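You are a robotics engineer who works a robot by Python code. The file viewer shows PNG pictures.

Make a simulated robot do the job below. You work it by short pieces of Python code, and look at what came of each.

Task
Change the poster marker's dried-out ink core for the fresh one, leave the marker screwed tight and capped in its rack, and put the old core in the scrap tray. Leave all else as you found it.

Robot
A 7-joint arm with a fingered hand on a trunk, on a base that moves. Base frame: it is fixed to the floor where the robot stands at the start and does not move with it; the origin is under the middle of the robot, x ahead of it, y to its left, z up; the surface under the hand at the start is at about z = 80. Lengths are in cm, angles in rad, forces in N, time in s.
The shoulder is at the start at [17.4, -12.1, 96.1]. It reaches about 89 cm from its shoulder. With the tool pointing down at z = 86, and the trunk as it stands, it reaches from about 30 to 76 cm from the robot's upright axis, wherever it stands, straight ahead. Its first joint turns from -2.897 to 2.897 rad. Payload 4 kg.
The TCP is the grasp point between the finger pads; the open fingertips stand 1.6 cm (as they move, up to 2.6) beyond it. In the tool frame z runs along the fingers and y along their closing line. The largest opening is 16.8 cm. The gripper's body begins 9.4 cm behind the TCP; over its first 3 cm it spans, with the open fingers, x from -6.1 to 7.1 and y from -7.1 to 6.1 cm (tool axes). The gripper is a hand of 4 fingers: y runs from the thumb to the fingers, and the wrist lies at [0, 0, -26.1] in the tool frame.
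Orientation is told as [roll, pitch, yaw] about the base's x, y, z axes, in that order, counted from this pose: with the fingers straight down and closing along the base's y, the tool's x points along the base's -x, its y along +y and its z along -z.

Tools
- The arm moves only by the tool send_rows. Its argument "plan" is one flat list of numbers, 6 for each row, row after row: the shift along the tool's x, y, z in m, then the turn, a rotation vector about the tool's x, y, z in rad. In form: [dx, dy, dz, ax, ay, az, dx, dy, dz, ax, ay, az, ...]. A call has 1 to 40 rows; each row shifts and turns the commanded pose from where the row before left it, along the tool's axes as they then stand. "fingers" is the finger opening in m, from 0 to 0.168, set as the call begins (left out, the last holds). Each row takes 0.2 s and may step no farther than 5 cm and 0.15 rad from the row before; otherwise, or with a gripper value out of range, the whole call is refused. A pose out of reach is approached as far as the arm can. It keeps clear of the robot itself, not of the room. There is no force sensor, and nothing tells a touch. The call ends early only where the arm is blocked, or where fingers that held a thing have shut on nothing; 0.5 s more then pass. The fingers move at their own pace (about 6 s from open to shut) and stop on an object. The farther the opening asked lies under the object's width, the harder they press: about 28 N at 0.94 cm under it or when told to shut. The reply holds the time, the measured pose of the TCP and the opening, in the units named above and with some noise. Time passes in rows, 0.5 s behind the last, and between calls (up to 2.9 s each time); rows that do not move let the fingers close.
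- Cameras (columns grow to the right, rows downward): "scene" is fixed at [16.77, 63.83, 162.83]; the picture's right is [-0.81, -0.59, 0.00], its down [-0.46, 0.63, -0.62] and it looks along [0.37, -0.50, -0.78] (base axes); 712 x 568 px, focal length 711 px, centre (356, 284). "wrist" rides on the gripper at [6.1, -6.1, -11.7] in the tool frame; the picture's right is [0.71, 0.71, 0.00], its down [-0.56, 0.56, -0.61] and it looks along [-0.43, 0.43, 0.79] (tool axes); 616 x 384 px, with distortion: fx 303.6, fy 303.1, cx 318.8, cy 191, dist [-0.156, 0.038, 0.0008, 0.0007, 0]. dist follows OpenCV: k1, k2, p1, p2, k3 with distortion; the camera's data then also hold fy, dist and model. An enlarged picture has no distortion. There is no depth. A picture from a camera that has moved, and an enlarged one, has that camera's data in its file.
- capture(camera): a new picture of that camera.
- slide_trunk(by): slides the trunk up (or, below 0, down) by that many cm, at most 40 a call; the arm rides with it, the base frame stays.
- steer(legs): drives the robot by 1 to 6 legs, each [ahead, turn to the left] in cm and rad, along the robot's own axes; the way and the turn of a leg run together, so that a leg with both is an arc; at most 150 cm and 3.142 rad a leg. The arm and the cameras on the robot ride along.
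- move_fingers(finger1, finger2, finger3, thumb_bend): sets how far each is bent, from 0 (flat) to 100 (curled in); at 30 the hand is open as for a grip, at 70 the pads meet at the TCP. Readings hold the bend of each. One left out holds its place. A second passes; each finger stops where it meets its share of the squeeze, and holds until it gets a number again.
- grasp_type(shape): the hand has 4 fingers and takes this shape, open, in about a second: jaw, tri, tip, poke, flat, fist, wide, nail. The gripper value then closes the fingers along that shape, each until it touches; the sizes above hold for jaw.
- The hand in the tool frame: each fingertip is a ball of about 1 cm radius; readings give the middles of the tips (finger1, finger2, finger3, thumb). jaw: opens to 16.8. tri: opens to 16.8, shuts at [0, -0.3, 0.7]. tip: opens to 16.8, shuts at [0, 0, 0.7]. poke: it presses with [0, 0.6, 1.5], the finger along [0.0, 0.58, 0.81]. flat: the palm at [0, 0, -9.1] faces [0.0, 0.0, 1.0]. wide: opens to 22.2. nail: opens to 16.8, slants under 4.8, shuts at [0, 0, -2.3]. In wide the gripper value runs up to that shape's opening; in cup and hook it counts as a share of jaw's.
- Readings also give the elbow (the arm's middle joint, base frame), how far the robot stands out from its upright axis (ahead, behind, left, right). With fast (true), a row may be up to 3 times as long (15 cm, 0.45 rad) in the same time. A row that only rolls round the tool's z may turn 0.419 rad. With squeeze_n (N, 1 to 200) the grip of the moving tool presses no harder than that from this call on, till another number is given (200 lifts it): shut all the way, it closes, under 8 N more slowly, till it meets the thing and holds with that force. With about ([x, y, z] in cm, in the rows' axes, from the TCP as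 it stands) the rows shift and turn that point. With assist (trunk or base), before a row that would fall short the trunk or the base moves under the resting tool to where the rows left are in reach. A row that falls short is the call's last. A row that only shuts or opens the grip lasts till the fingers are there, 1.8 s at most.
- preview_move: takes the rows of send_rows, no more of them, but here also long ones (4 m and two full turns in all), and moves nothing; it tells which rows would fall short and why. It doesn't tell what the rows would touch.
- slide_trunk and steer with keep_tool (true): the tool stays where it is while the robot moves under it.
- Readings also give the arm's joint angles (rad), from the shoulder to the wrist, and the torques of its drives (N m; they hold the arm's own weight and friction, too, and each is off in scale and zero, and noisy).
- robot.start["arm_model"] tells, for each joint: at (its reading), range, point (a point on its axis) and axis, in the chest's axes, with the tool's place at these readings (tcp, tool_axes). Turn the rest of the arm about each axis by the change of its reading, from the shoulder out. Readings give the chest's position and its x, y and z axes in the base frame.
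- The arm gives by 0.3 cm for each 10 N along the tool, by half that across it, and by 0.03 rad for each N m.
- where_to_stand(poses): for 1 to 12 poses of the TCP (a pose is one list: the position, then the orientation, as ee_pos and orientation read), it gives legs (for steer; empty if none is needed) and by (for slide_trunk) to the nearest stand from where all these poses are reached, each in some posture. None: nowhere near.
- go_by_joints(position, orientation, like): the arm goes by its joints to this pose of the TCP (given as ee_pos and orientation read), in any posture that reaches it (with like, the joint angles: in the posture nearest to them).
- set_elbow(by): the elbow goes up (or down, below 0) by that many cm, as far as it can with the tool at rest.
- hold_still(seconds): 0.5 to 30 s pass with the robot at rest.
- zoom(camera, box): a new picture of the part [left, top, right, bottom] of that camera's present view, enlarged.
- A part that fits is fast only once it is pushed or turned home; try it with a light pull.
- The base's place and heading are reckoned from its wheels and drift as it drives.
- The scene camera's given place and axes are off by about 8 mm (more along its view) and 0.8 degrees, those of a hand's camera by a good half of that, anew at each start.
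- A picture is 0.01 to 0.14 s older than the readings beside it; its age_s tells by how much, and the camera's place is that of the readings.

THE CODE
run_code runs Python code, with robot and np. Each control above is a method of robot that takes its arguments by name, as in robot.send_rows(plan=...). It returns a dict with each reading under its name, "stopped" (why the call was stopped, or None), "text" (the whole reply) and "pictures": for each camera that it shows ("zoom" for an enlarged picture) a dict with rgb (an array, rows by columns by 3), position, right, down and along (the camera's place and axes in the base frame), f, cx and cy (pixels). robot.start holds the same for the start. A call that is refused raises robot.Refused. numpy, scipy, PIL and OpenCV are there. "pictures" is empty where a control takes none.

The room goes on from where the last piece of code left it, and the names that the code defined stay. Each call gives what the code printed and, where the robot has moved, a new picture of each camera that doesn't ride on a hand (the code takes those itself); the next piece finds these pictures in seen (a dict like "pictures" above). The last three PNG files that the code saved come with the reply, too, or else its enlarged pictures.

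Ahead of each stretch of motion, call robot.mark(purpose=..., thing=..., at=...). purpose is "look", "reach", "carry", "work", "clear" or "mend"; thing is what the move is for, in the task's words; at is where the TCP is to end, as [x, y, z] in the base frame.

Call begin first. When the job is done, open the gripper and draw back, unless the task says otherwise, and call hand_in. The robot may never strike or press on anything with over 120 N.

Request:
begin()

```text
The code runs in /workdir/runs/start0.
t: 0.0
ee_pos: [43.41, -11.14, 109.78]
orientation: [0.0, 0.001, -0.001]
gripper_width: 16.79
shape: jaw
bend: [30.0, 30.0, 30.0, 30.0]
fingertips: [[9.31, -0.01, 0.67], [0.06, 9.28, 0.61], [-9.33, -0.04, 0.69], [0.04, -9.25, 0.76]]
joint angles: [0.815, -0.85, -0.225, 1.733, -0.002, 1.634, -1.534]
joint torques: [-0.42, -0.23, -5.45, -7.14, 0.03, 0.04, 0.01]
elbow: [15.06, -12.22, 130.32]
trunk travel left (down, up): [-52.4, 6.6]
robot x, y, heading: [0.13, 0.28, 0.004]
stands out: [53.9, 25.5, 26.7, 26.7]
chest position: [-0.05, -0.02, 104.06]
chest axes: [[1.0, 0.0, 0.0], [0.0, 1.0, 0.0], [0.0, 0.0, 1.0]]
at 0 s; pictures: scene
```

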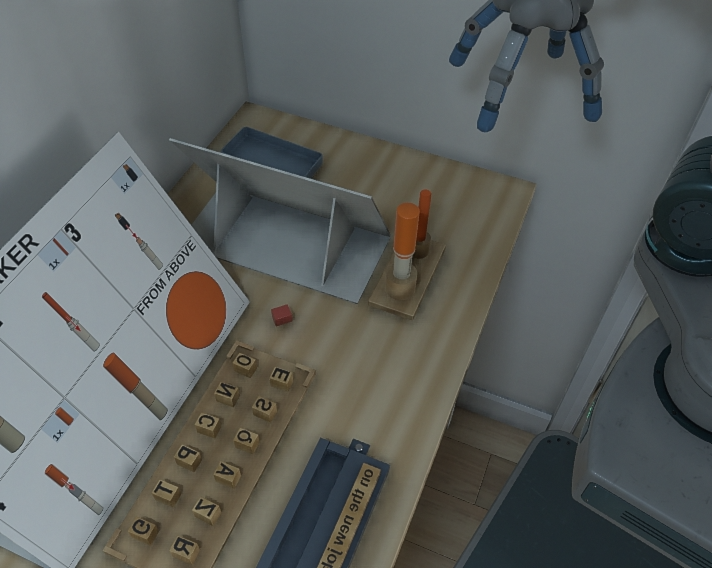

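```python
from PIL import Image
print(robot.start.keys())
print(robot.start['arm_model'])
def save(p,name):
    Image.fromarray(np.asarray(p['rgb']).astype(np.uint8)).save(name)
r=robot.capture(camera='wrist'); save(r['pictures']['wrist'],'w0.png'); print({k:v for k,v in r['pictures']['wrist'].items() if k!='rgb'})
w0=r['pictures']['wrist']
r=robot.zoom(camera='scene',box=[340,170,490,330]); save(r['pictures']['zoom'],'z0.png'); print({k:v for k,v in r['pictures']['zoom'].items() if k!='rgb'}); z0=r['pictures']['zoom']
r=robot.zoom(camera='scene',box=[0,120,270,568]); save(r['pictures']['zoom'],'z1.png')
```

```text
dict_keys(['stopped', 'text', 't', 'ee_pos', 'orientation', 'gripper_width', 'shape', 'bend', 'fingertips', 'joint angles', 'joint torques', 'elbow', 'trunk travel left (down, up)', 'robot x, y, heading', 'stands out', 'chest position', 'chest axes', 'pictures', 'arm_model'])
{'at': [0.81472, -0.8498, -0.2255, 1.73329, -0.00087, 1.6338, -1.53467], 'range': [[-2.86234, 2.86234], [-2.35619, 2.35619], [-1.46608, 2.05949], [0.03491, 2.56563], [-1.46608, 1.46608], [-2.00713, 2.00713], [-3.00197, 3.00197]], 'point': [[6.0, 0.0, -15.97], [17.39, -12.08, -7.97], [17.39, -12.08, 0.01], [15.03, -12.16, 26.37], [35.9, -11.42, 31.29], [43.37, -11.16, 31.77], [43.37, -11.16, 24.77]], 'axis': [[0.0, 0.0, -1.0], [0.0, 0.0, -1.0], [-0.0351, 0.9994, 0.0], [-0.0351, 0.9994, 0.0], [0.0629, 0.0022, -0.998], [-0.036, 0.9994, -0.0001], [0.0001, -0.0001, -1.0]], 'slides': [False, False, False, False, False, False, False], 'tcp': [43.37, -11.16, 5.69], 'tool_axes': [[-1.0, 0.0001, -0.0001], [0.0001, 1.0, -0.0001], [0.0001, -0.0001, -1.0]]}
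{'position': array([ 37.28, -17.39, 121.4 ]), 'right': array([-0.7065,  0.7078, -0.0015]), 'down': array([0.5584, 0.5587, 0.6132]), 'along': array([ 0.4348,  0.4324, -0.7899]), 'f': 303.6, 'cx': 318.8, 'cy': 191.0, 'fy': 303.1, 'dist': array([-0.156 ,  0.038 ,  0.0008,  0.0007,  0.    ]), 'model': 'radial', 'age_s': 0.036}
{'position': array([ 16.77,  63.83, 162.83]), 'right': array([-0.8075, -0.5899,  0.    ]), 'down': array([-0.4611,  0.6312, -0.6237]), 'along': array([ 0.3679, -0.5036, -0.7817]), 'f': 2524.9, 'cx': 146.6, 'cy': 404.7, 'age_s': 0.035}
at 0 s; pictures: w0.png, z0.png, z1.png
```

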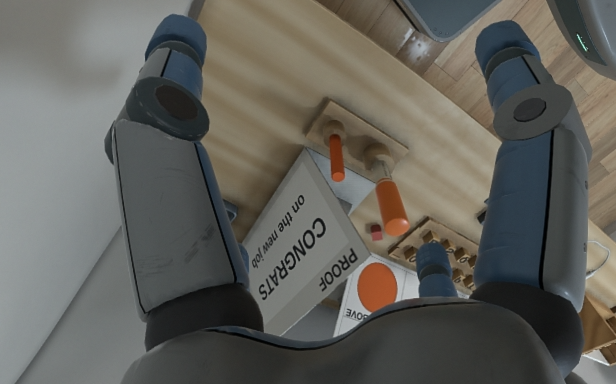

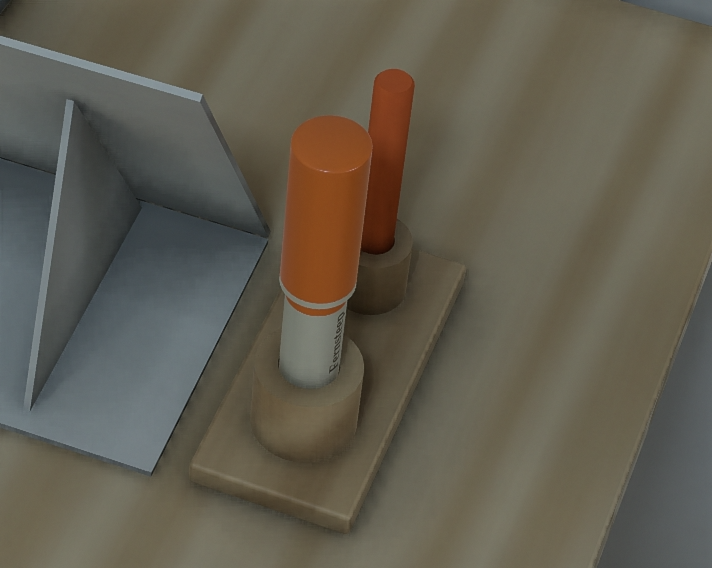

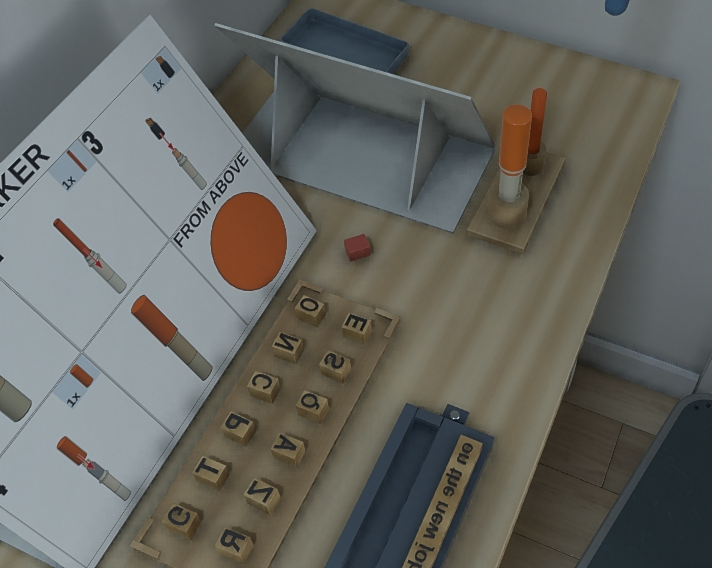

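```python
def zoom(cam,box,name):
    r=robot.zoom(camera=cam,box=box); p=r['pictures']['zoom']; save(p,name); return p
s0=robot.start['pictures']['scene']
print({k:v for k,v in s0.items() if k!='rgb'})
a=zoom('scene',[70,150,200,280],'a.png')
b=zoom('scene',[0,230,160,370],'b.png')
c=zoom('scene',[0,340,200,540],'c.png')
```

```text
{'position': array([ 16.77,  63.83, 162.83]), 'right': array([-0.8075, -0.5899,  0.    ]), 'down': array([-0.4611,  0.6312, -0.6237]), 'along': array([ 0.3679, -0.5036, -0.7817]), 'f': 711.2, 'cx': 356.0, 'cy': 284.0, 'age_s': 0.035}
at 0 s; pictures: a.png, b.png, c.png
```

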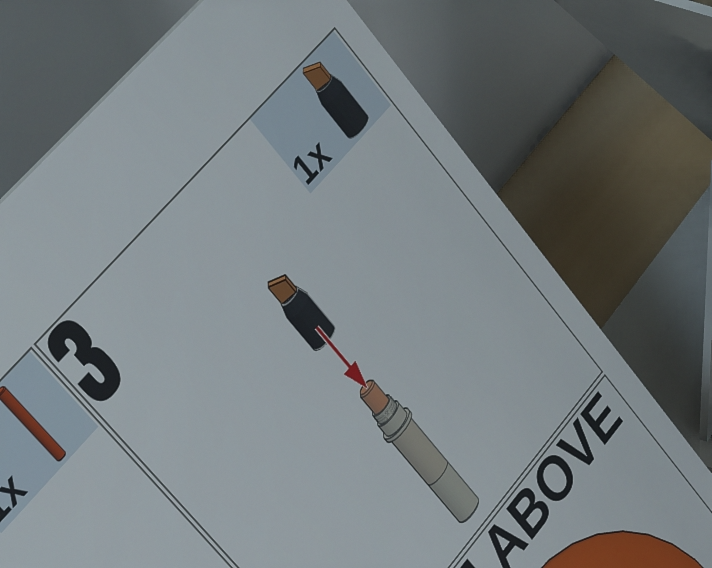

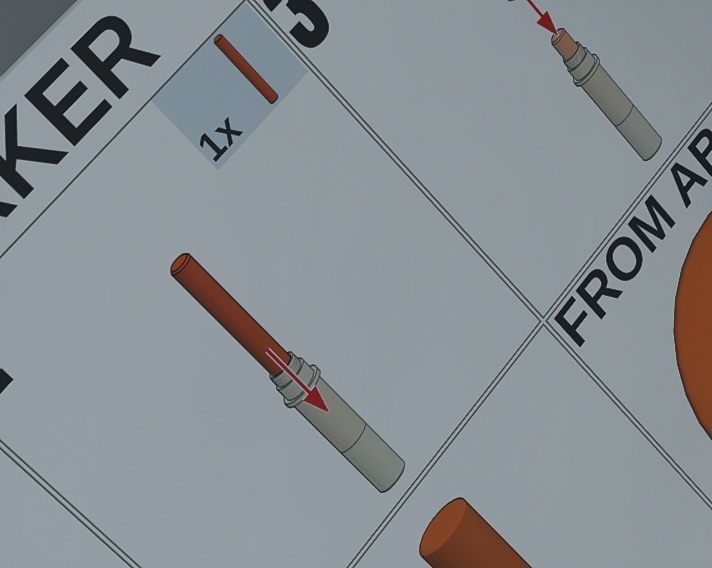

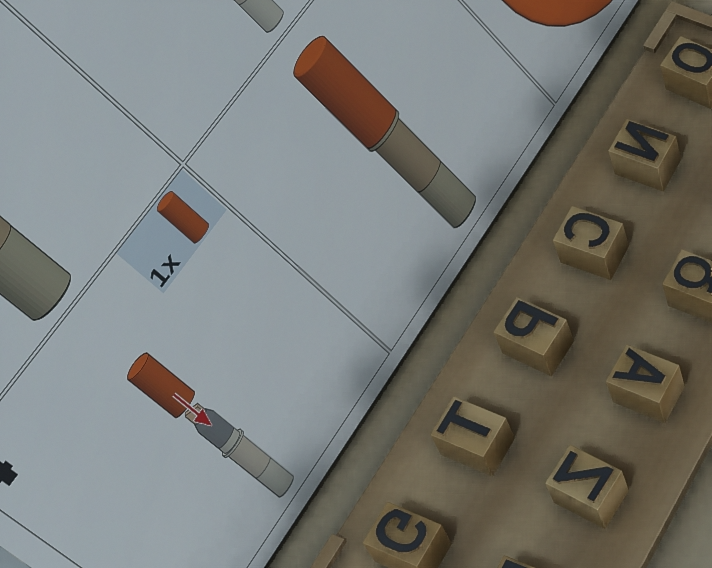

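```python
a=zoom('scene',[365,240,445,320],'a.png'); zs_low=a
b=zoom('wrist',[290,90,430,240],'b.png'); zw0=b
c=zoom('wrist',[345,130,415,200],'c.png')
print({k:v for k,v in b.items() if k!='rgb'}, b['rgb'].shape)
```

```text
{'position': array([ 37.28, -17.39, 121.4 ]), 'right': array([-0.7065,  0.7078, -0.0015]), 'down': array([0.5584, 0.5587, 0.6132]), 'along': array([ 0.4348,  0.4324, -0.7899]), 'f': 751.3, 'cx': 201.2, 'cy': 260.4, 'age_s': 0.036} (385, 616, 3)
at 0 s; pictures: a.png, b.png, c.png
```

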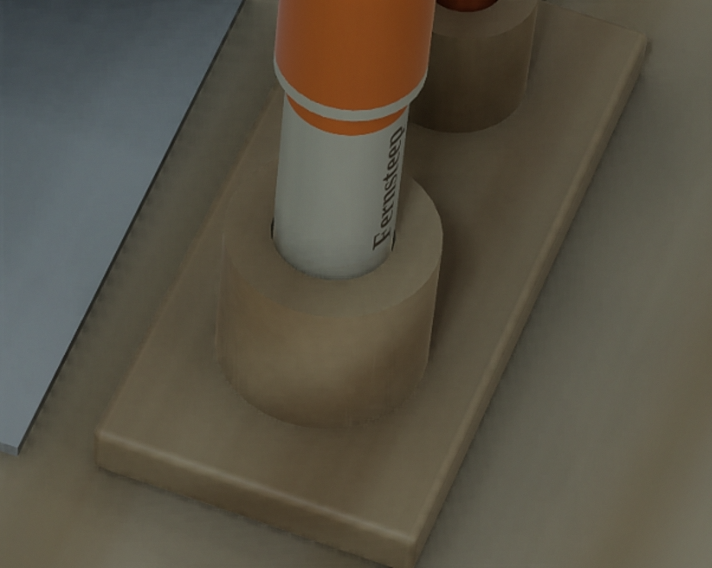

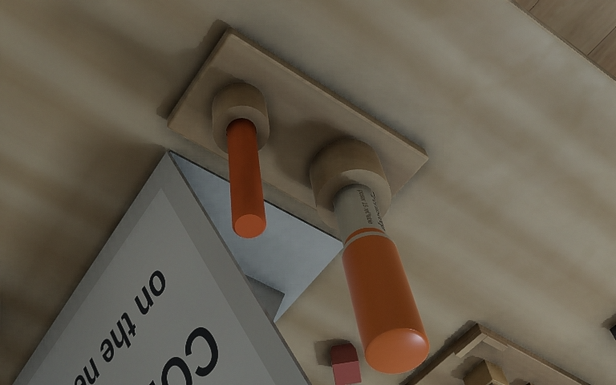

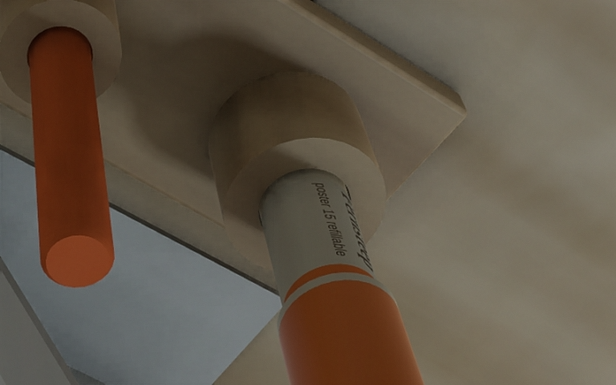

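```python
import cv2
from scipy.spatial.transform import Rotation as Rot
def ray(p,u,v):
    if 'dist' in p and p['dist'] is not None:
        K=np.array([[p['f'],0,p['cx']],[0,p.get('fy',p['f']),p['cy']],[0,0,1]])
        x,y=cv2.undistortPoints(np.array([[[u,v]]],float),K,np.array(p['dist'],float))[0,0]
    else:
        x=(u-p['cx'])/p['f']; y=(v-p['cy'])/p['f']
    d=np.array(p['along'])+x*np.array(p['right'])+y*np.array(p['down'])
    return np.array(p['position'],float),d/np.linalg.norm(d)
def tri(*rays):
    A=np.zeros((3,3));b=np.zeros(3)
    for o,d in rays:
        M=np.eye(3)-np.outer(d,d);A+=M;b+=M@o
    x=np.linalg.solve(A,b)
    return x,[float(np.linalg.norm((np.eye(3)-np.outer(d,d))@(x-o))) for o,d in rays]
def onz(p,u,v,z):
    o,d=ray(p,u,v);return o+d*(z-o[2])/d[2]
def proj(p,X):
    X=np.array(X,float)-np.array(p['position'])
    x=X@np.array(p['right']);y=X@np.array(p['down']);z=X@np.array(p['along'])
    x=x/z;y=y/z
    if 'dist' in p and p['dist'] is not None:
        k1,k2,p1,p2,k3=p['dist'];r2=x*x+y*y;k=1+k1*r2+k2*r2*r2+k3*r2**3
        x,y=x*k+2*p1*x*y+p2*(r2+2*x*x),y*k+p1*(r2+2*y*y)+2*p2*x*y
    return np.stack([p['cx']+p['f']*x,p['cy']+p.get('fy',p['f'])*y],-1)
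np.set_printoptions(precision=3,suppress=True)
for n,a_,b_ in [('cap',(332,143),(397,351)),('core',(394,82),(249,226)),('c1',(349,516),(428,156)),('c2',(467,265),(232,31))]:
    print(n,tri(ray(z0,*a_),ray(zw0,*b_)))
for n,uv in [('tablecorner',(535,184)),('tc2',(248,101)),('edge',(393,566)),('tray',(245,127)),('tray',(322,155)),('cube',(283,318)),('stand',(358,302)),('stand',(388,236)),('stand',(215,256)),('letters',(314,373)),('letters',(236,343)),('stick',(322,440)),('stick',(390,464))]:
    print(n,onz(s0,*uv,80))
a=zoom('scene',[160,90,400,310],'a.png'); zs_tray=a
b=zoom('wrist',[190,130,400,350],'b.png'); zw_tray=b
```

```text
cap (array([49.219,  7.06 , 96.096]), [0.6451151887050072, 0.6451151887050031])
core (array([51.188, -0.877, 91.824]), [0.6748665172019258, 0.6748665172019082])
c1 (array([44.998, 10.023, 79.56 ]), [0.8399784789341537, 0.839978478934151])
c2 (array([48.344, -4.669, 79.285]), [0.9036008878209817, 0.9036008878209775])
tablecorner [ 44.161 -24.588  80.   ]
tc2 [ 97.994 -13.029  80.   ]
edge [28.285 40.969 80.   ]
tray [93.388 -7.02  80.   ]
tray [77.494 -9.252 80.   ]
cube [60.531 21.689 80.   ]
stand [53.534 13.011 80.   ]
stand [57.388 -0.313 80.   ]
stand [76.517 18.813 80.   ]
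letters [51.249 26.278 80.   ]
letters [63.072 28.877 80.   ]
stick [44.307 33.444 80.   ]
stick [35.512 31.031 80.   ]
at 0 s; pictures: a.png, b.png
```

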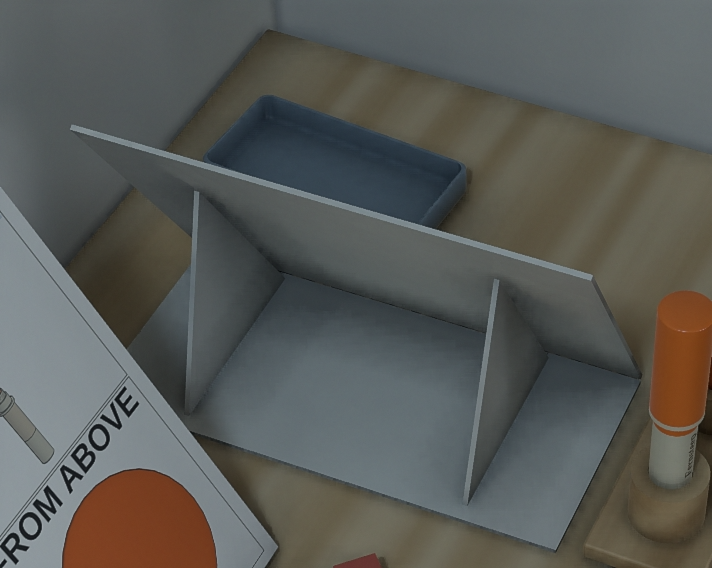

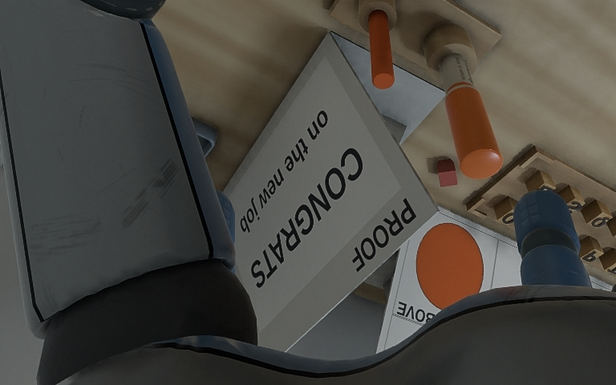

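```python
zh0=zoom('scene',[435,0,615,144],'a.png')
b=zoom('wrist',[440,180,616,384],'b.png')
c=zoom('wrist',[380,200,500,320],'c.png'); zw_f=c
R0=robot.capture(camera='scene')
print(R0['text'])
```

```text
taken
at 0 s; pictures: a.png, b.png, c.png
```

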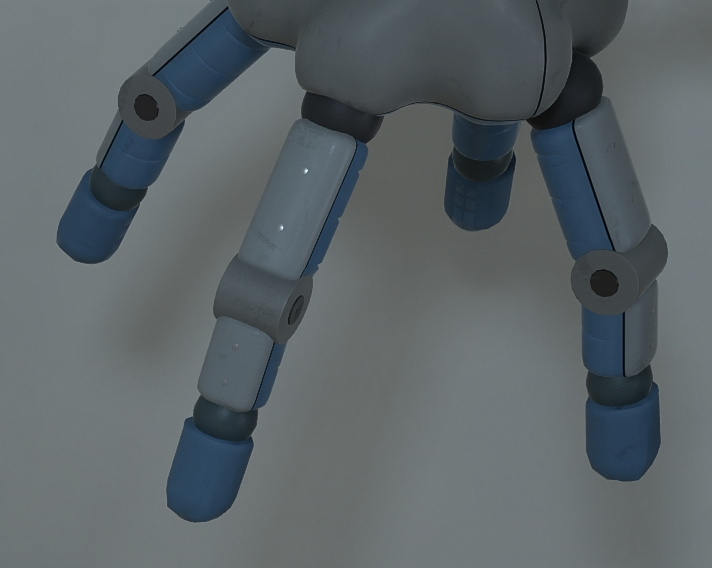

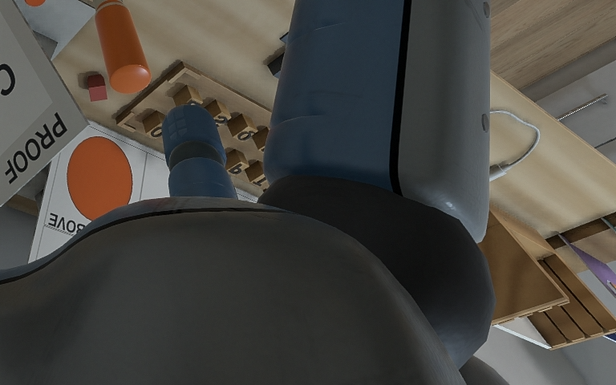

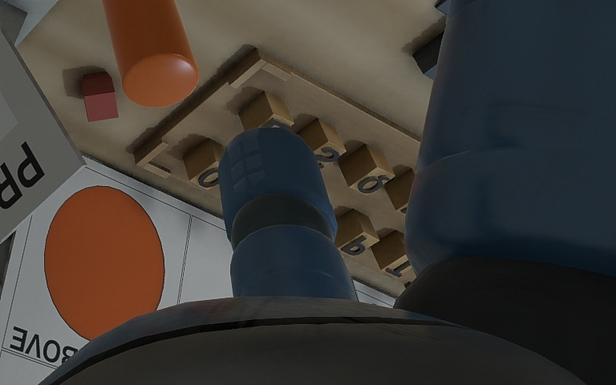

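```python
R_DOWN=np.diag([-1.,1.,-1.])
def Rtool(ori): return Rot.from_euler('xyz',ori).as_matrix()@R_DOWN
def tips_world(r):
    return np.array(r['ee_pos'])+np.array(r['fingertips'])@Rtool(r['orientation']).T
T=tips_world(robot.start)
print(T)
print(proj(zh0,T)); print(proj(w0,T)); print(proj(zw_f,T))
print(R0.keys())
def draw(p,pts,name,rad=None,scale=1):
    im=np.ascontiguousarray(np.asarray(p['rgb']).astype(np.uint8))
    if scale!=1: im=cv2.resize(im,None,fx=scale,fy=scale,interpolation=cv2.INTER_CUBIC)
    for X in pts:
        uv=proj(p,X)*scale
        if not np.all(np.abs(uv)<1e4): continue
        cv2.circle(im,(int(round(uv[0])),int(round(uv[1]))),2,(0,255,0),-1)
        if rad:
            z=(np.array(X)-p['position'])@p['along']
            cv2.circle(im,(int(round(uv[0])),int(round(uv[1]))),int(rad*p['f']*scale/z),(255,255,0),1)
    Image.fromarray(im).save(name)
draw(zh0,T,'a.png',0.95); draw(w0,T,'b.png',0.95,2)
```

```text
[[ 34.099 -11.141 109.119]
 [ 43.359  -1.86  109.17 ]
 [ 52.739 -11.189 109.081]
 [ 43.36  -20.39  109.02 ]]
[[674.256 409.611]
 [261.008 450.16 ]
 [148.039 203.021]
 [529.004 171.989]]
[[487.553  44.808]
 [423.225 261.984]
 [218.139 261.141]
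 [158.702  44.378]]
[[ 468.449 -495.771]
 [ 242.792  186.968]
 [-373.75   184.333]
 [-582.477 -495.897]]
dict_keys(['stopped', 'text', 'taken', 'pictures'])
at 0 s; pictures: a.png, b.png
```

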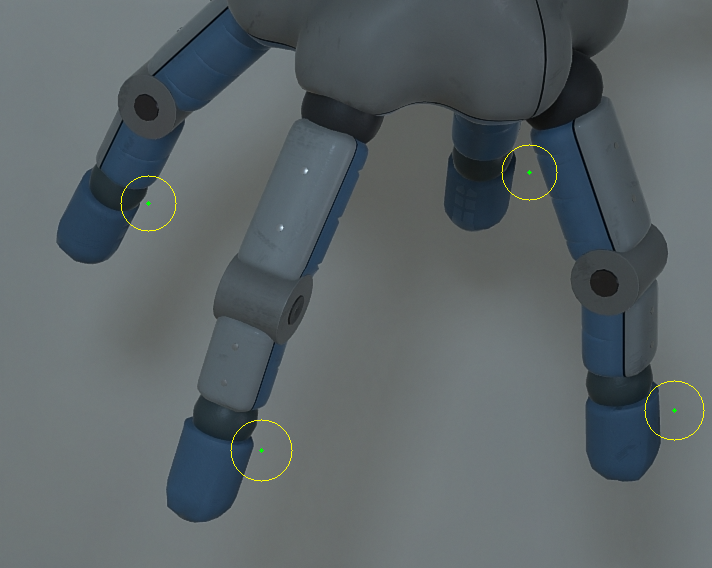

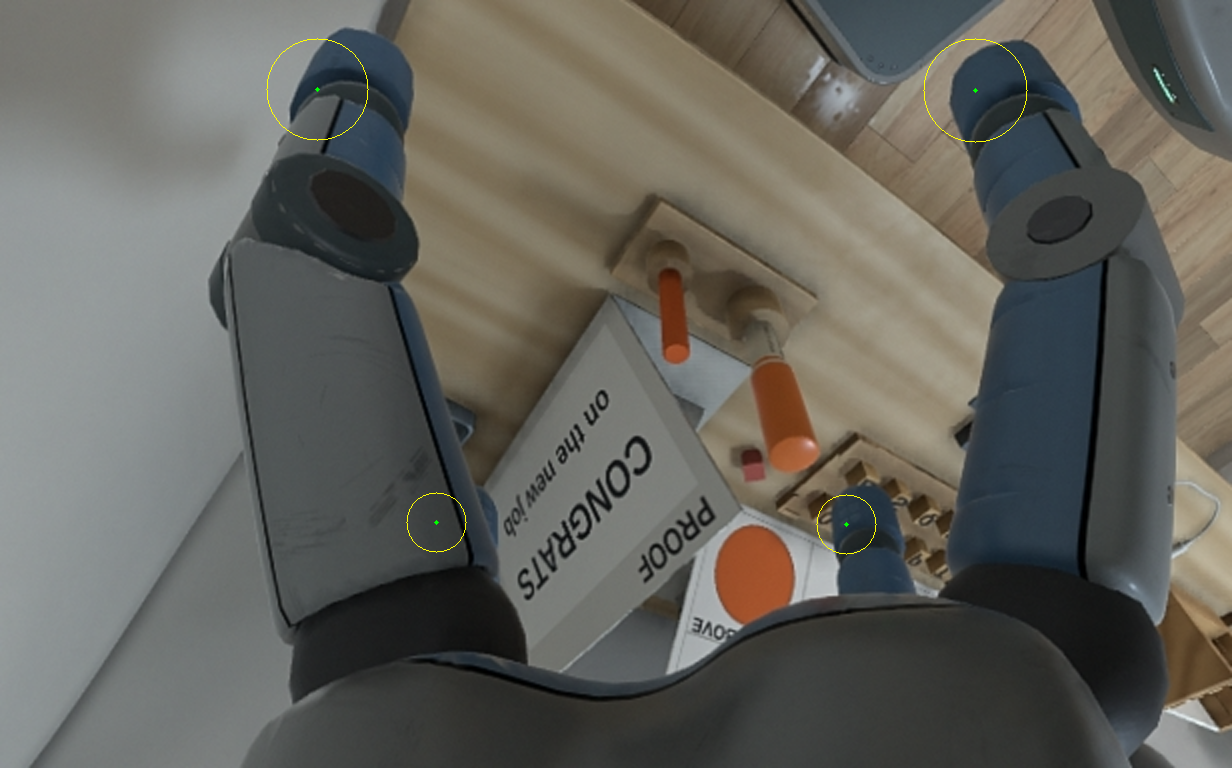

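```python
print(tri(ray(z0,201,97),ray(zw_tray,438,209)))
print(tri(ray(z0,268,236),ray(zw0,167,150)))
zwt=zoom('wrist',[125,5,235,75],'a.png')
zw1=zoom('wrist',[450,10,560,80],'b.png')
zs_l=zoom('scene',[150,255,330,400],'c.png')
```

```text
(array([54.275,  8.342, 96.462]), [0.6444196562993729, 0.644419656299377])
(array([57.051, -1.618, 78.183]), [0.795214989766755, 0.7952149897667219])
at 0 s; pictures: a.png, b.png, c.png
```

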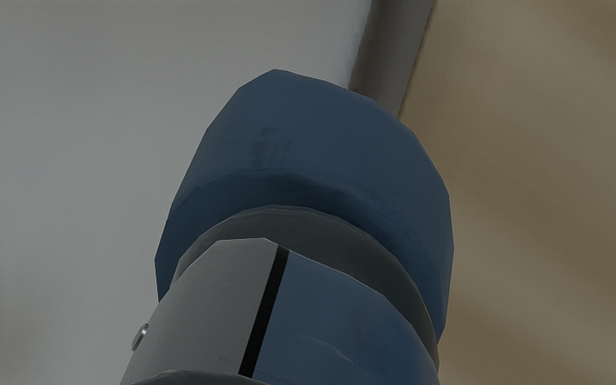

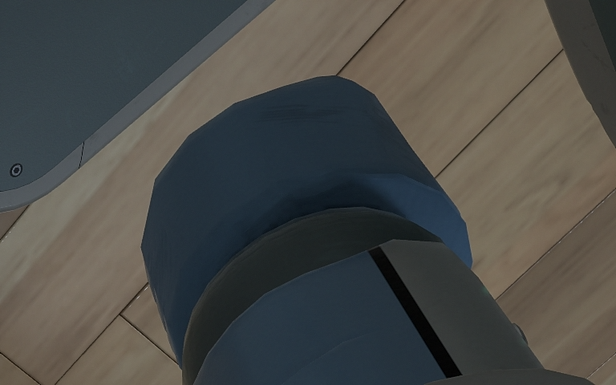

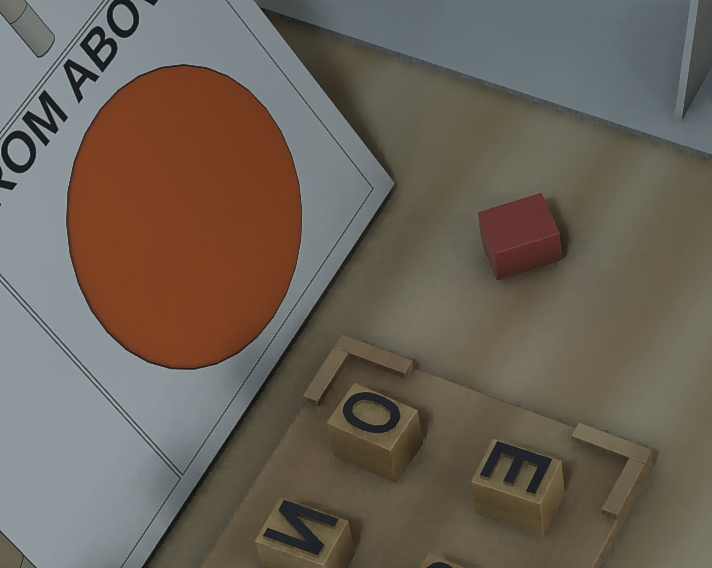

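```python
def up(p,name,s=2,gain=1.5):
    im=np.clip(np.asarray(p['rgb']).astype(float)*gain,0,255).astype(np.uint8)
    Image.fromarray(cv2.resize(im,None,fx=s,fy=s,interpolation=cv2.INTER_CUBIC)).save(name)
up(zw0,'a.png'); up(zw_f,'b.png'); up(z0,'c.png')
```

```text
at 0 s; pictures: a.png, b.png, c.png
```

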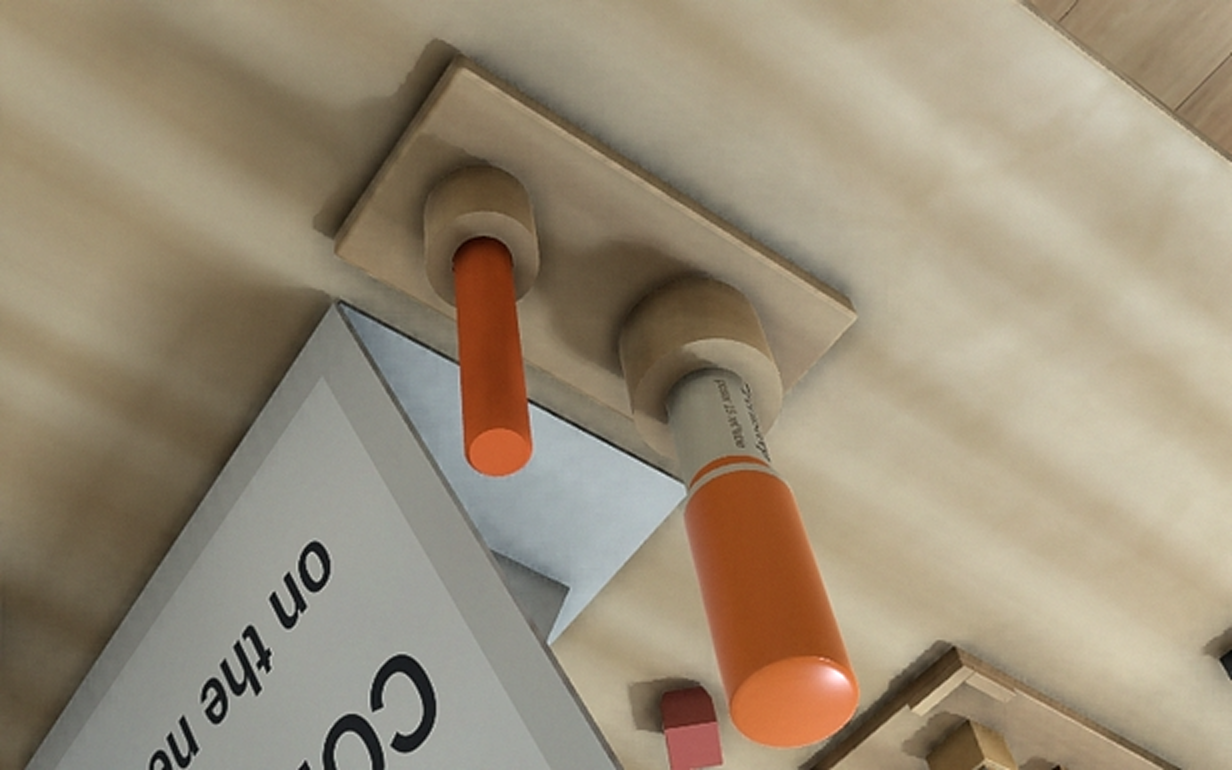

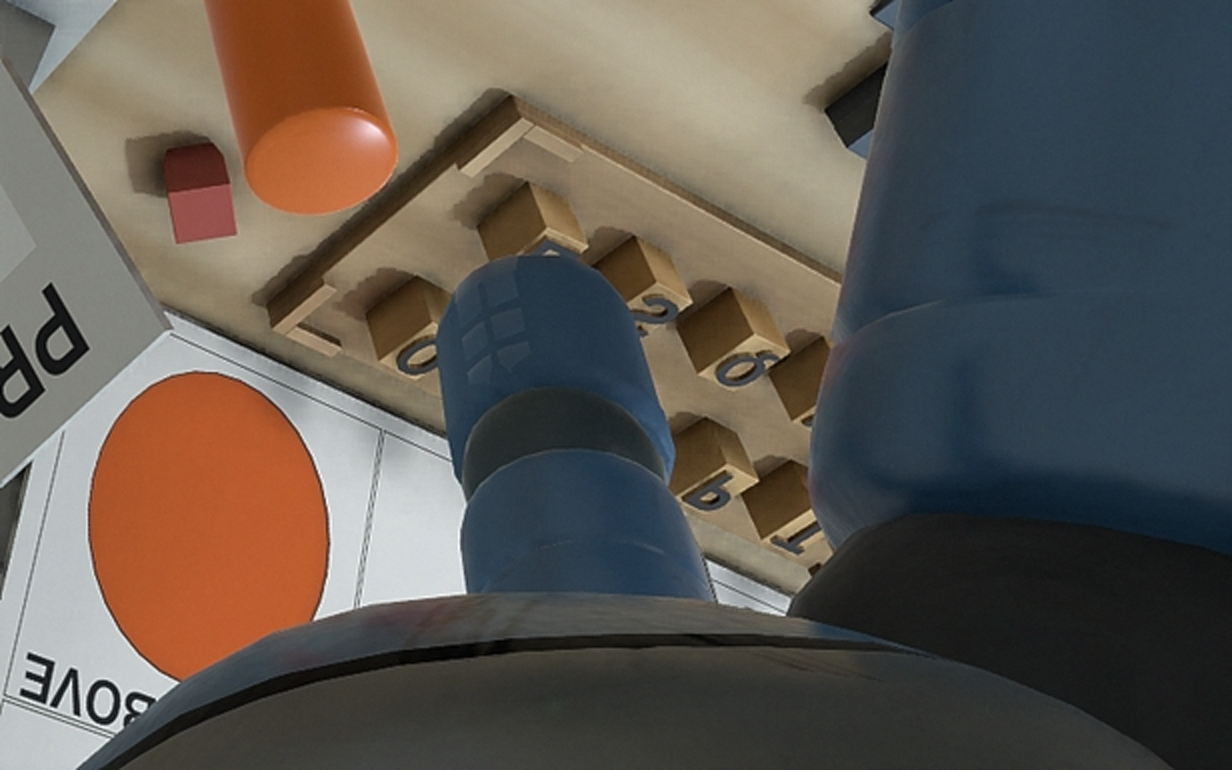

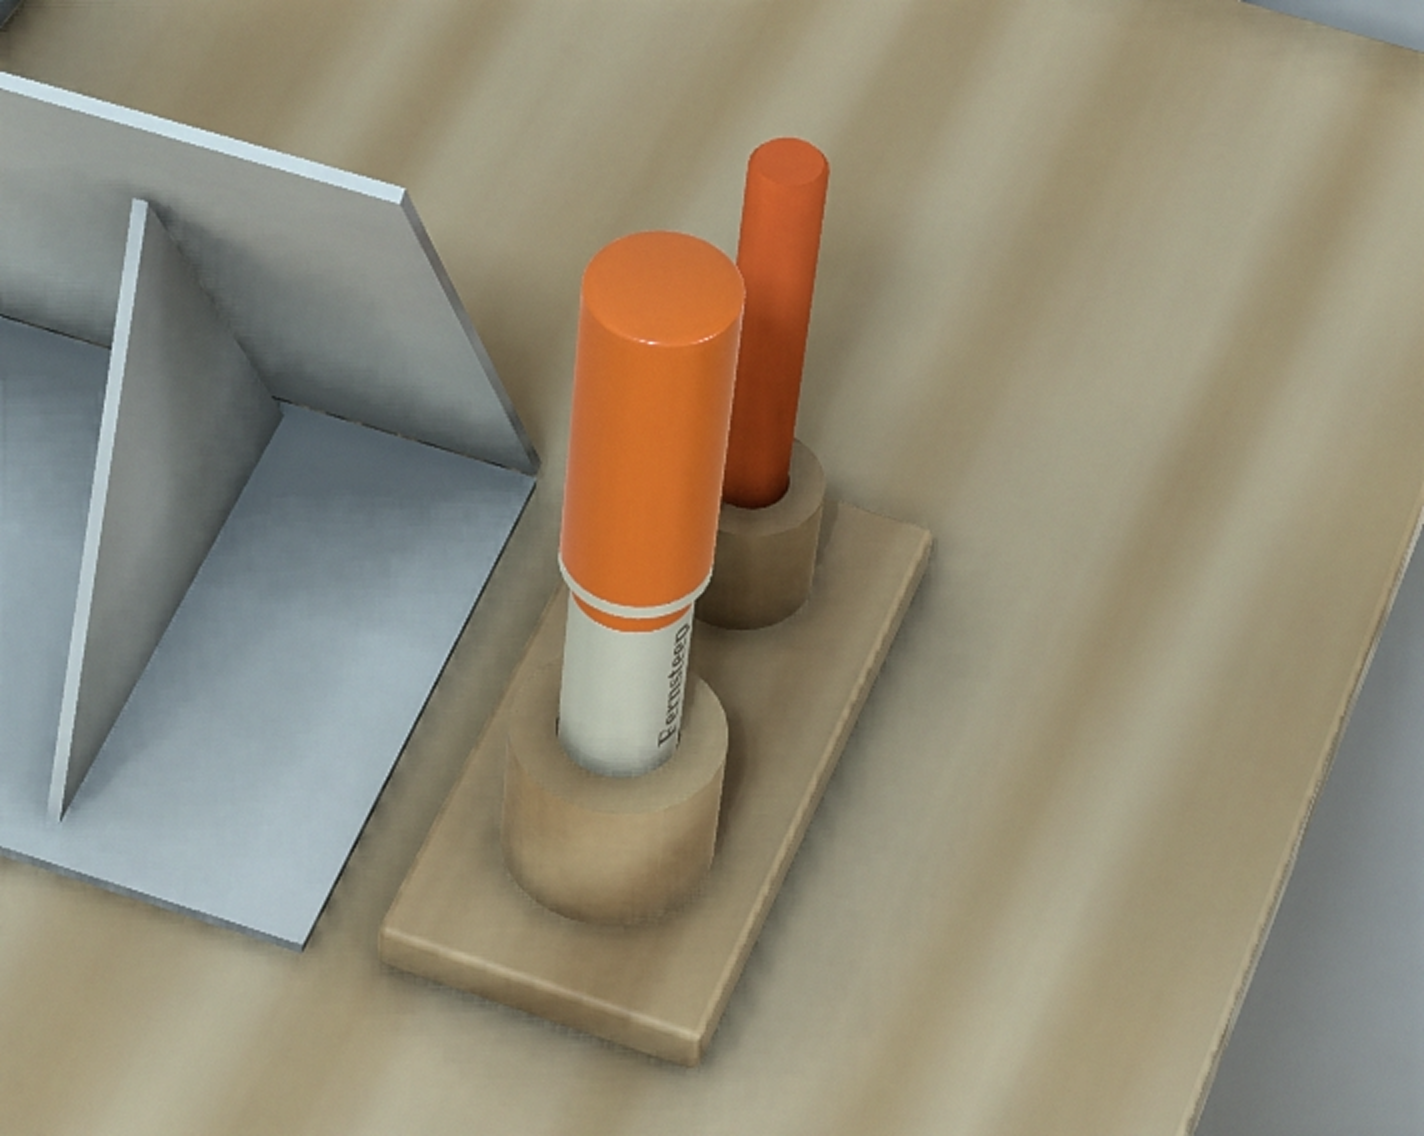

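```python
from scipy.optimize import least_squares
def corr(p,c):
    Rc=np.stack([p['right'],p['down'],p['along']],1).astype(float)
    U,_,Vt=np.linalg.svd(Rc);Rc=U@Vt
    q=dict(p);q['position']=np.array(p['position'])+Rc@c[:3]
    R2=Rc@Rot.from_rotvec(c[3:6]).as_matrix()
    q['right'],q['down'],q['along']=R2.T
    return q
OBS=[] # cam,pic,name,u,v,sigma
def ob(cam,p,d,s=1,sig=1.5):
    for n,(u,v) in d.items(): OBS.append((cam,{k:w for k,w in p.items() if k!='rgb'},n,u/s,v/s,sig))
ob('s',z0,dict(cap=(663,287),core=(789,161),c1=(698,1036),c2=(932,531),bt=(403,188),bb=(540,462),sb=(302,946)),2)
ob('w',zw0,dict(cap=(794,701),core=(498.5,452),c1=(856,315),c2=(460,66),bb=(334,304),sb=(687,488)),2,1)
ob('w',zw_f,dict(cube=(202,213),bt=(167,333),l1=(523,117),l2=(273,329),k1=(172,333),k2=(382,431)),2,1.2)
ob('s',zs_l,dict(cube=(518.5,223),l1=(655,450),l2=(343,335),k1=(373,188),k2=(181,476)))
FIX=[] # cam,pic,X or func,u,v,sigma
P0=np.array(robot.start['ee_pos']);RT0=Rtool(robot.start['orientation'])
dirs=np.array([[1,0,0],[0,1,0],[-1,0,0],[0,-1,0.]]);ez=np.array([0,0,1.])
def fp(i,r,z,w=0,side=(0,0,0)): return P0+RT0@(dirs[i]*r+ez*z+w*np.array(side))
for i,uv in enumerate([(623,449),(202,489),(89,233),(476,201)]): FIX.append(('s',zh0,lambda g,i=i:fp(i,9.3,0.68),*uv,4))
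for i,uv in enumerate([(619,378),(225,414),(119,184),(481,156)]): FIX.append(('s',zh0,lambda g,i=i:fp(i,g[3],g[4]),*uv,4))
FIX+= [('s',zh0,lambda g:fp(0,g[0],g[1],g[2],(0,1,0)),604,283,1.5),('s',zh0,lambda g:fp(2,g[0],g[1],g[2],(0,1,0)),146,107,1.5),('s',zh0,lambda g:fp(1,g[0],g[1],g[2],(1,0,0)),297,310,1.5),
       ('w',w0,lambda g:fp(3,g[0],g[1],g[2],(1,0,0)),176,102.5,1),('w',w0,lambda g:fp(0,g[0],g[1],g[2],(0,-1,0)),529.5,110,1),
       ('w',zw_f,lambda g:fp(1,9.3,0.68),270,170,6)]
def BA(verbose=True):
    names=sorted({o[2] for o in OBS}); names=[n for n in names if sum(o[2]==n for o in OBS)>1]
    X0=[tri(*[ray(o[1],o[3],o[4]) for o in OBS if o[2]==n])[0] for n in names]
    x0=np.concatenate([np.zeros(12),[8.3,-4.2,1.1,9.2,-1],np.ravel(X0)])
    def res(x):
        C={'s':x[:6],'w':x[6:12]};g=x[12:17];X=dict(zip(names,x[17:].reshape(-1,3)))
        r=[x[:6]/np.array([.8,.8,1.2,.014,.014,.014]),x[6:12]/np.array([.5,.5,.7,.008,.008,.008])]
        for cam,p,n,u,v,s in OBS:
            if n in X: r.append((proj(corr(p,C[cam]),X[n])-[u,v])/s)
        for cam,p,f,u,v,s in FIX: r.append((proj(corr(p,C[cam]),f(g))-[u,v])/s)
        return np.concatenate(r)
    s=least_squares(res,x0,loss='soft_l1',x_scale='jac')
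    cov=np.linalg.inv(s.jac.T@s.jac);sd=np.sqrt(np.diag(cov))
    X=dict(zip(names,s.x[17:].reshape(-1,3)))
    if verbose:
        print('cs',s.x[:3],s.x[3:6]*57.3,'cw',s.x[6:9],s.x[9:12]*57.3,'g',s.x[12:17]);print('res',np.round(s.fun,1))
        for i,n in enumerate(names): print(n,X[n],sd[17+3*i:20+3*i])
    return s.x[:6],s.x[6:12],X
CS,CW,PT=BA()
```

```text
cs [ 0.583 -0.79   1.918] [ 0.397  1.016 -0.201] cw [-0.878  0.229 -0.469] [-0.067  0.172 -0.364] g [ 7.566 -5.002  1.08   8.545 -1.471]
res [ 0.7 -1.   1.6  0.5  1.3 -0.3 -1.8  0.5 -0.7 -0.1  0.4 -0.8  0.4  0.3
  0.   0.   0.1  0.1 -0.2 -0.1  0.   0.   0.1  0.  -0.7 -0.5 -0.2  0.3
 -0.   0.  -0.1  0.1  0.1 -0.2 -0.   0.   0.6 -0.8  0.1 -0.1 -0.   0.
  0.3 -0.4  0.1 -0.1 -1.5 10.6  0.2 -0.2 -0.1 -0.1 -0.2 -0.2 -0.  -0.1
  0.7  0.9 -0.1 -0.1 -0.3 -0.2 -0.  -0.4  0.6  0.2  0.1  0.3 -0.2  0.4
  0.3  0.3  0.3 -0.2  0.1 -0.5  0.2 -0.1 -0.3  0.4 -0.2 -0.4  0.1  0.5
  0.  -0.7 -0.3  0.2]
bb [55.842 -3.055 80.941] [0.247 0.198 0.414]
bt [53.445  6.606 98.073] [0.15  0.176 0.193]
c1 [44.447  8.329 81.422] [0.157 0.223 0.383]
c2 [47.71  -5.984 81.459] [0.174 0.184 0.396]
cap [48.585  5.356 97.434] [0.117 0.167 0.19 ]
core [50.371 -2.362 93.618] [0.139 0.139 0.225]
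cube [59.332 19.172 82.25 ] [0.28  0.295 0.42 ]
k1 [63.321 22.052 84.155] [0.337 0.332 0.46 ]
k2 [62.113 33.582 81.462] [0.345 0.405 0.493]
l1 [49.954 23.436 81.51 ] [0.212 0.319 0.434]
l2 [61.53  26.138 81.522] [0.319 0.347 0.458]
sb [52.532 10.561 80.493] [0.221 0.247 0.418]
at 0 s; pictures: none, as the robot has not moved
```

```python
OBS[:]=[o for o in OBS if o[2]!='k1']
CS,CW,PT=BA(False); print(PT['cap'],PT['bt'])
from scipy.spatial.transform import Slerp
CMD={'p':np.array([43.39,-11.15,109.77]),'R':Rtool([0,0,0])}
LAST={'r':robot.start}
def Ryaw(deg): return Rtool([0,0,np.radians(deg)])
def rows_from(poses,p=None,R=None):
    p=CMD['p'].copy() if p is None else p; R=CMD['R'].copy() if R is None else R
    out=[]
    for q,Q in poses:
        out+=list(R.T@(q-p)/100)+list(Rot.from_matrix(R.T@Q).as_rotvec()); p,R=q,Q
    return [float(v) for v in out]
def show(r):
    print('t',r['t'],'stop',r['stopped'],'pos',r['ee_pos'],'ori',r['orientation'],'w',r['gripper_width'],'bend',r['bend'])
    print('  tips',r['fingertips'],'\n  q',r['joint angles'],'tau',r['joint torques'])
    print('  err',np.array(r['ee_pos'])-CMD['p'],Rot.from_matrix(Rtool(r['orientation'])@CMD['R'].T).as_rotvec(),'chest',r['chest position'])
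def send(poses,quiet=False,**kw):
    r=robot.send_rows(plan=rows_from(poses),**kw)
    CMD['p'],CMD['R']=np.array(poses[-1][0],float),poses[-1][1].copy(); LAST['r']=r
    if not quiet or r['stopped']: show(r)
    if r['stopped']: print(r['text'])
    return r
def ease(n):
    t=np.arange(1,n+1)/n; return t*t*(3-2*t)
def line(p1,R1=None,v=3.0,w=0.13,p0=None,R0=None,n=None):
    p0=CMD['p'] if p0 is None else np.array(p0,float);R0=CMD['R'] if R0 is None else R0
    R1=R0 if R1 is None else R1;p1=np.array(p1,float)
    rv=Rot.from_matrix(R1@R0.T).as_rotvec()
    if n is None: n=max(1,int(np.ceil(1.5*max(np.linalg.norm(p1-p0)/v,np.linalg.norm(rv)/w))))
    return [(p0+(p1-p0)*s,Rot.from_rotvec(rv*s).as_matrix()@R0) for s in ease(n)]
tgt=np.array([PT['cap'][0],PT['cap'][1],103.0])
ps=line(tgt,Ryaw(-33),v=2.0)
print(robot.preview_move(plan=rows_from(ps))['text'])
robot.mark(purpose='reach',thing="marker's cap",at=[float(tgt[0]),float(tgt[1]),96.3])
r=send(ps,fingers=0.06); print(r['text']); print(r['pictures'].keys())
```

```text
[48.594  5.35  97.418] [53.458  6.599 98.055]
every row is in reach
fingertips at the last pose, as now bent (base frame): [[40.8, 10.4, 102.3], [53.6, 13.1, 102.3], [56.4, 0.3, 102.3], [43.5, -2.4, 102.3]]
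t 3.3 stop None pos [48.52, 5.48, 103.02] ori [0.001, 0.001, -0.574] w 5.87 bend [56.0, 56.0, 56.0, 56.0]
  tips [[3.88, 0.0, 0.69], [0.09, 3.92, 0.6], [-3.84, 0.03, 0.71], [-0.07, -3.92, 0.67]] 
  q [0.403, -0.815, -0.101, 1.847, -0.002, 1.395, -0.581] tau [-0.57, -0.4, -7.15, -7.21, 0.01, 0.07, 0.04]
  err [-0.074  0.13   0.02 ] [0.001 0.    0.002] chest [-0.05, -0.02, 104.06]
t: 3.3
ee_pos: [48.52, 5.48, 103.02]
orientation: [0.001, 0.001, -0.574]
gripper_width: 5.87
shape: jaw
bend: [56.0, 56.0, 56.0, 56.0]
fingertips: [[3.88, 0.0, 0.69], [0.09, 3.92, 0.6], [-3.84, 0.03, 0.71], [-0.07, -3.92, 0.67]]
joint angles: [0.403, -0.815, -0.101, 1.847, -0.002, 1.395, -0.581]
joint torques: [-0.57, -0.4, -7.15, -7.21, 0.01, 0.07, 0.04]
elbow: [22.21, -6.18, 130.61]
joints allow a turn about the tool's z of: [3.84, -2.443]
trunk travel left (down, up): [-52.4, 6.6]
robot x, y, heading: [0.13, 0.28, 0.004]
stands out: [56.1, 25.5, 26.7, 26.7]
chest position: [-0.05, -0.02, 104.06]
chest axes: [[1.0, 0.0, 0.0], [0.0, 1.0, 0.0], [0.0, 0.0, 1.0]]
dict_keys([])
at 3 s; pictures: scene
```

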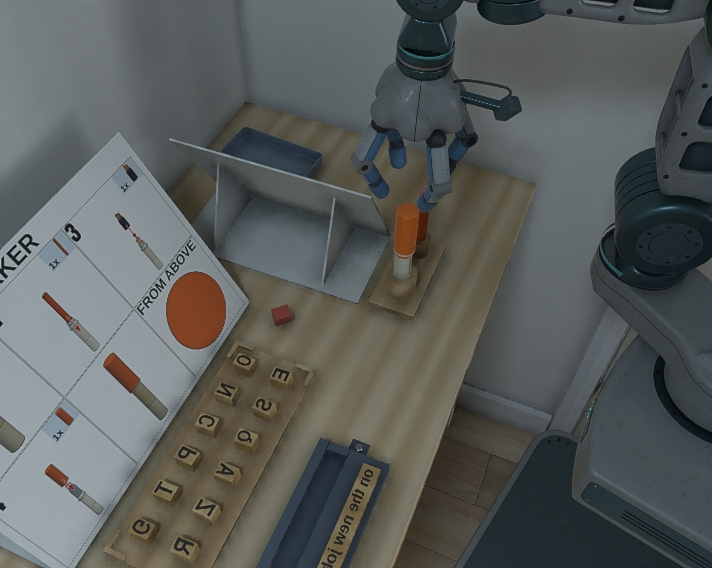

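```python
r1=LAST['r']
def cap(cam):
    return robot.capture(camera=cam)['pictures'][cam]
def zm(cam,box): return robot.zoom(camera=cam,box=[int(v) for v in box])['pictures']['zoom']
w1=cap('wrist'); up(w1,'a.png',2,1.2)
zh1=zm('scene',[335,105,495,233]); up(zh1,'b.png')
print(proj(corr(w1,CW),np.array([PT[n] for n in ['cap','core','bt','c1','c2','sb','bb','cube']])))
zw1a=zm('wrist',[220,50,420,175]); up(zw1a,'c.png')
print(w1['position'],zw1a['position'],w1['along'],zw1a['along'])
```

```text
[[330.632 130.664]
 [224.975 109.799]
 [331.538 197.303]
 [363.281  32.967]
 [222.969  35.725]
 [360.692 104.78 ]
 [244.084 108.812]
 [408.916 171.744]]
[ 40.01   3.6  114.62] [ 40.01   3.6  114.62] [ 0.6    0.129 -0.789] [ 0.6    0.129 -0.789]
at 3 s; pictures: a.png, b.png, c.png
```

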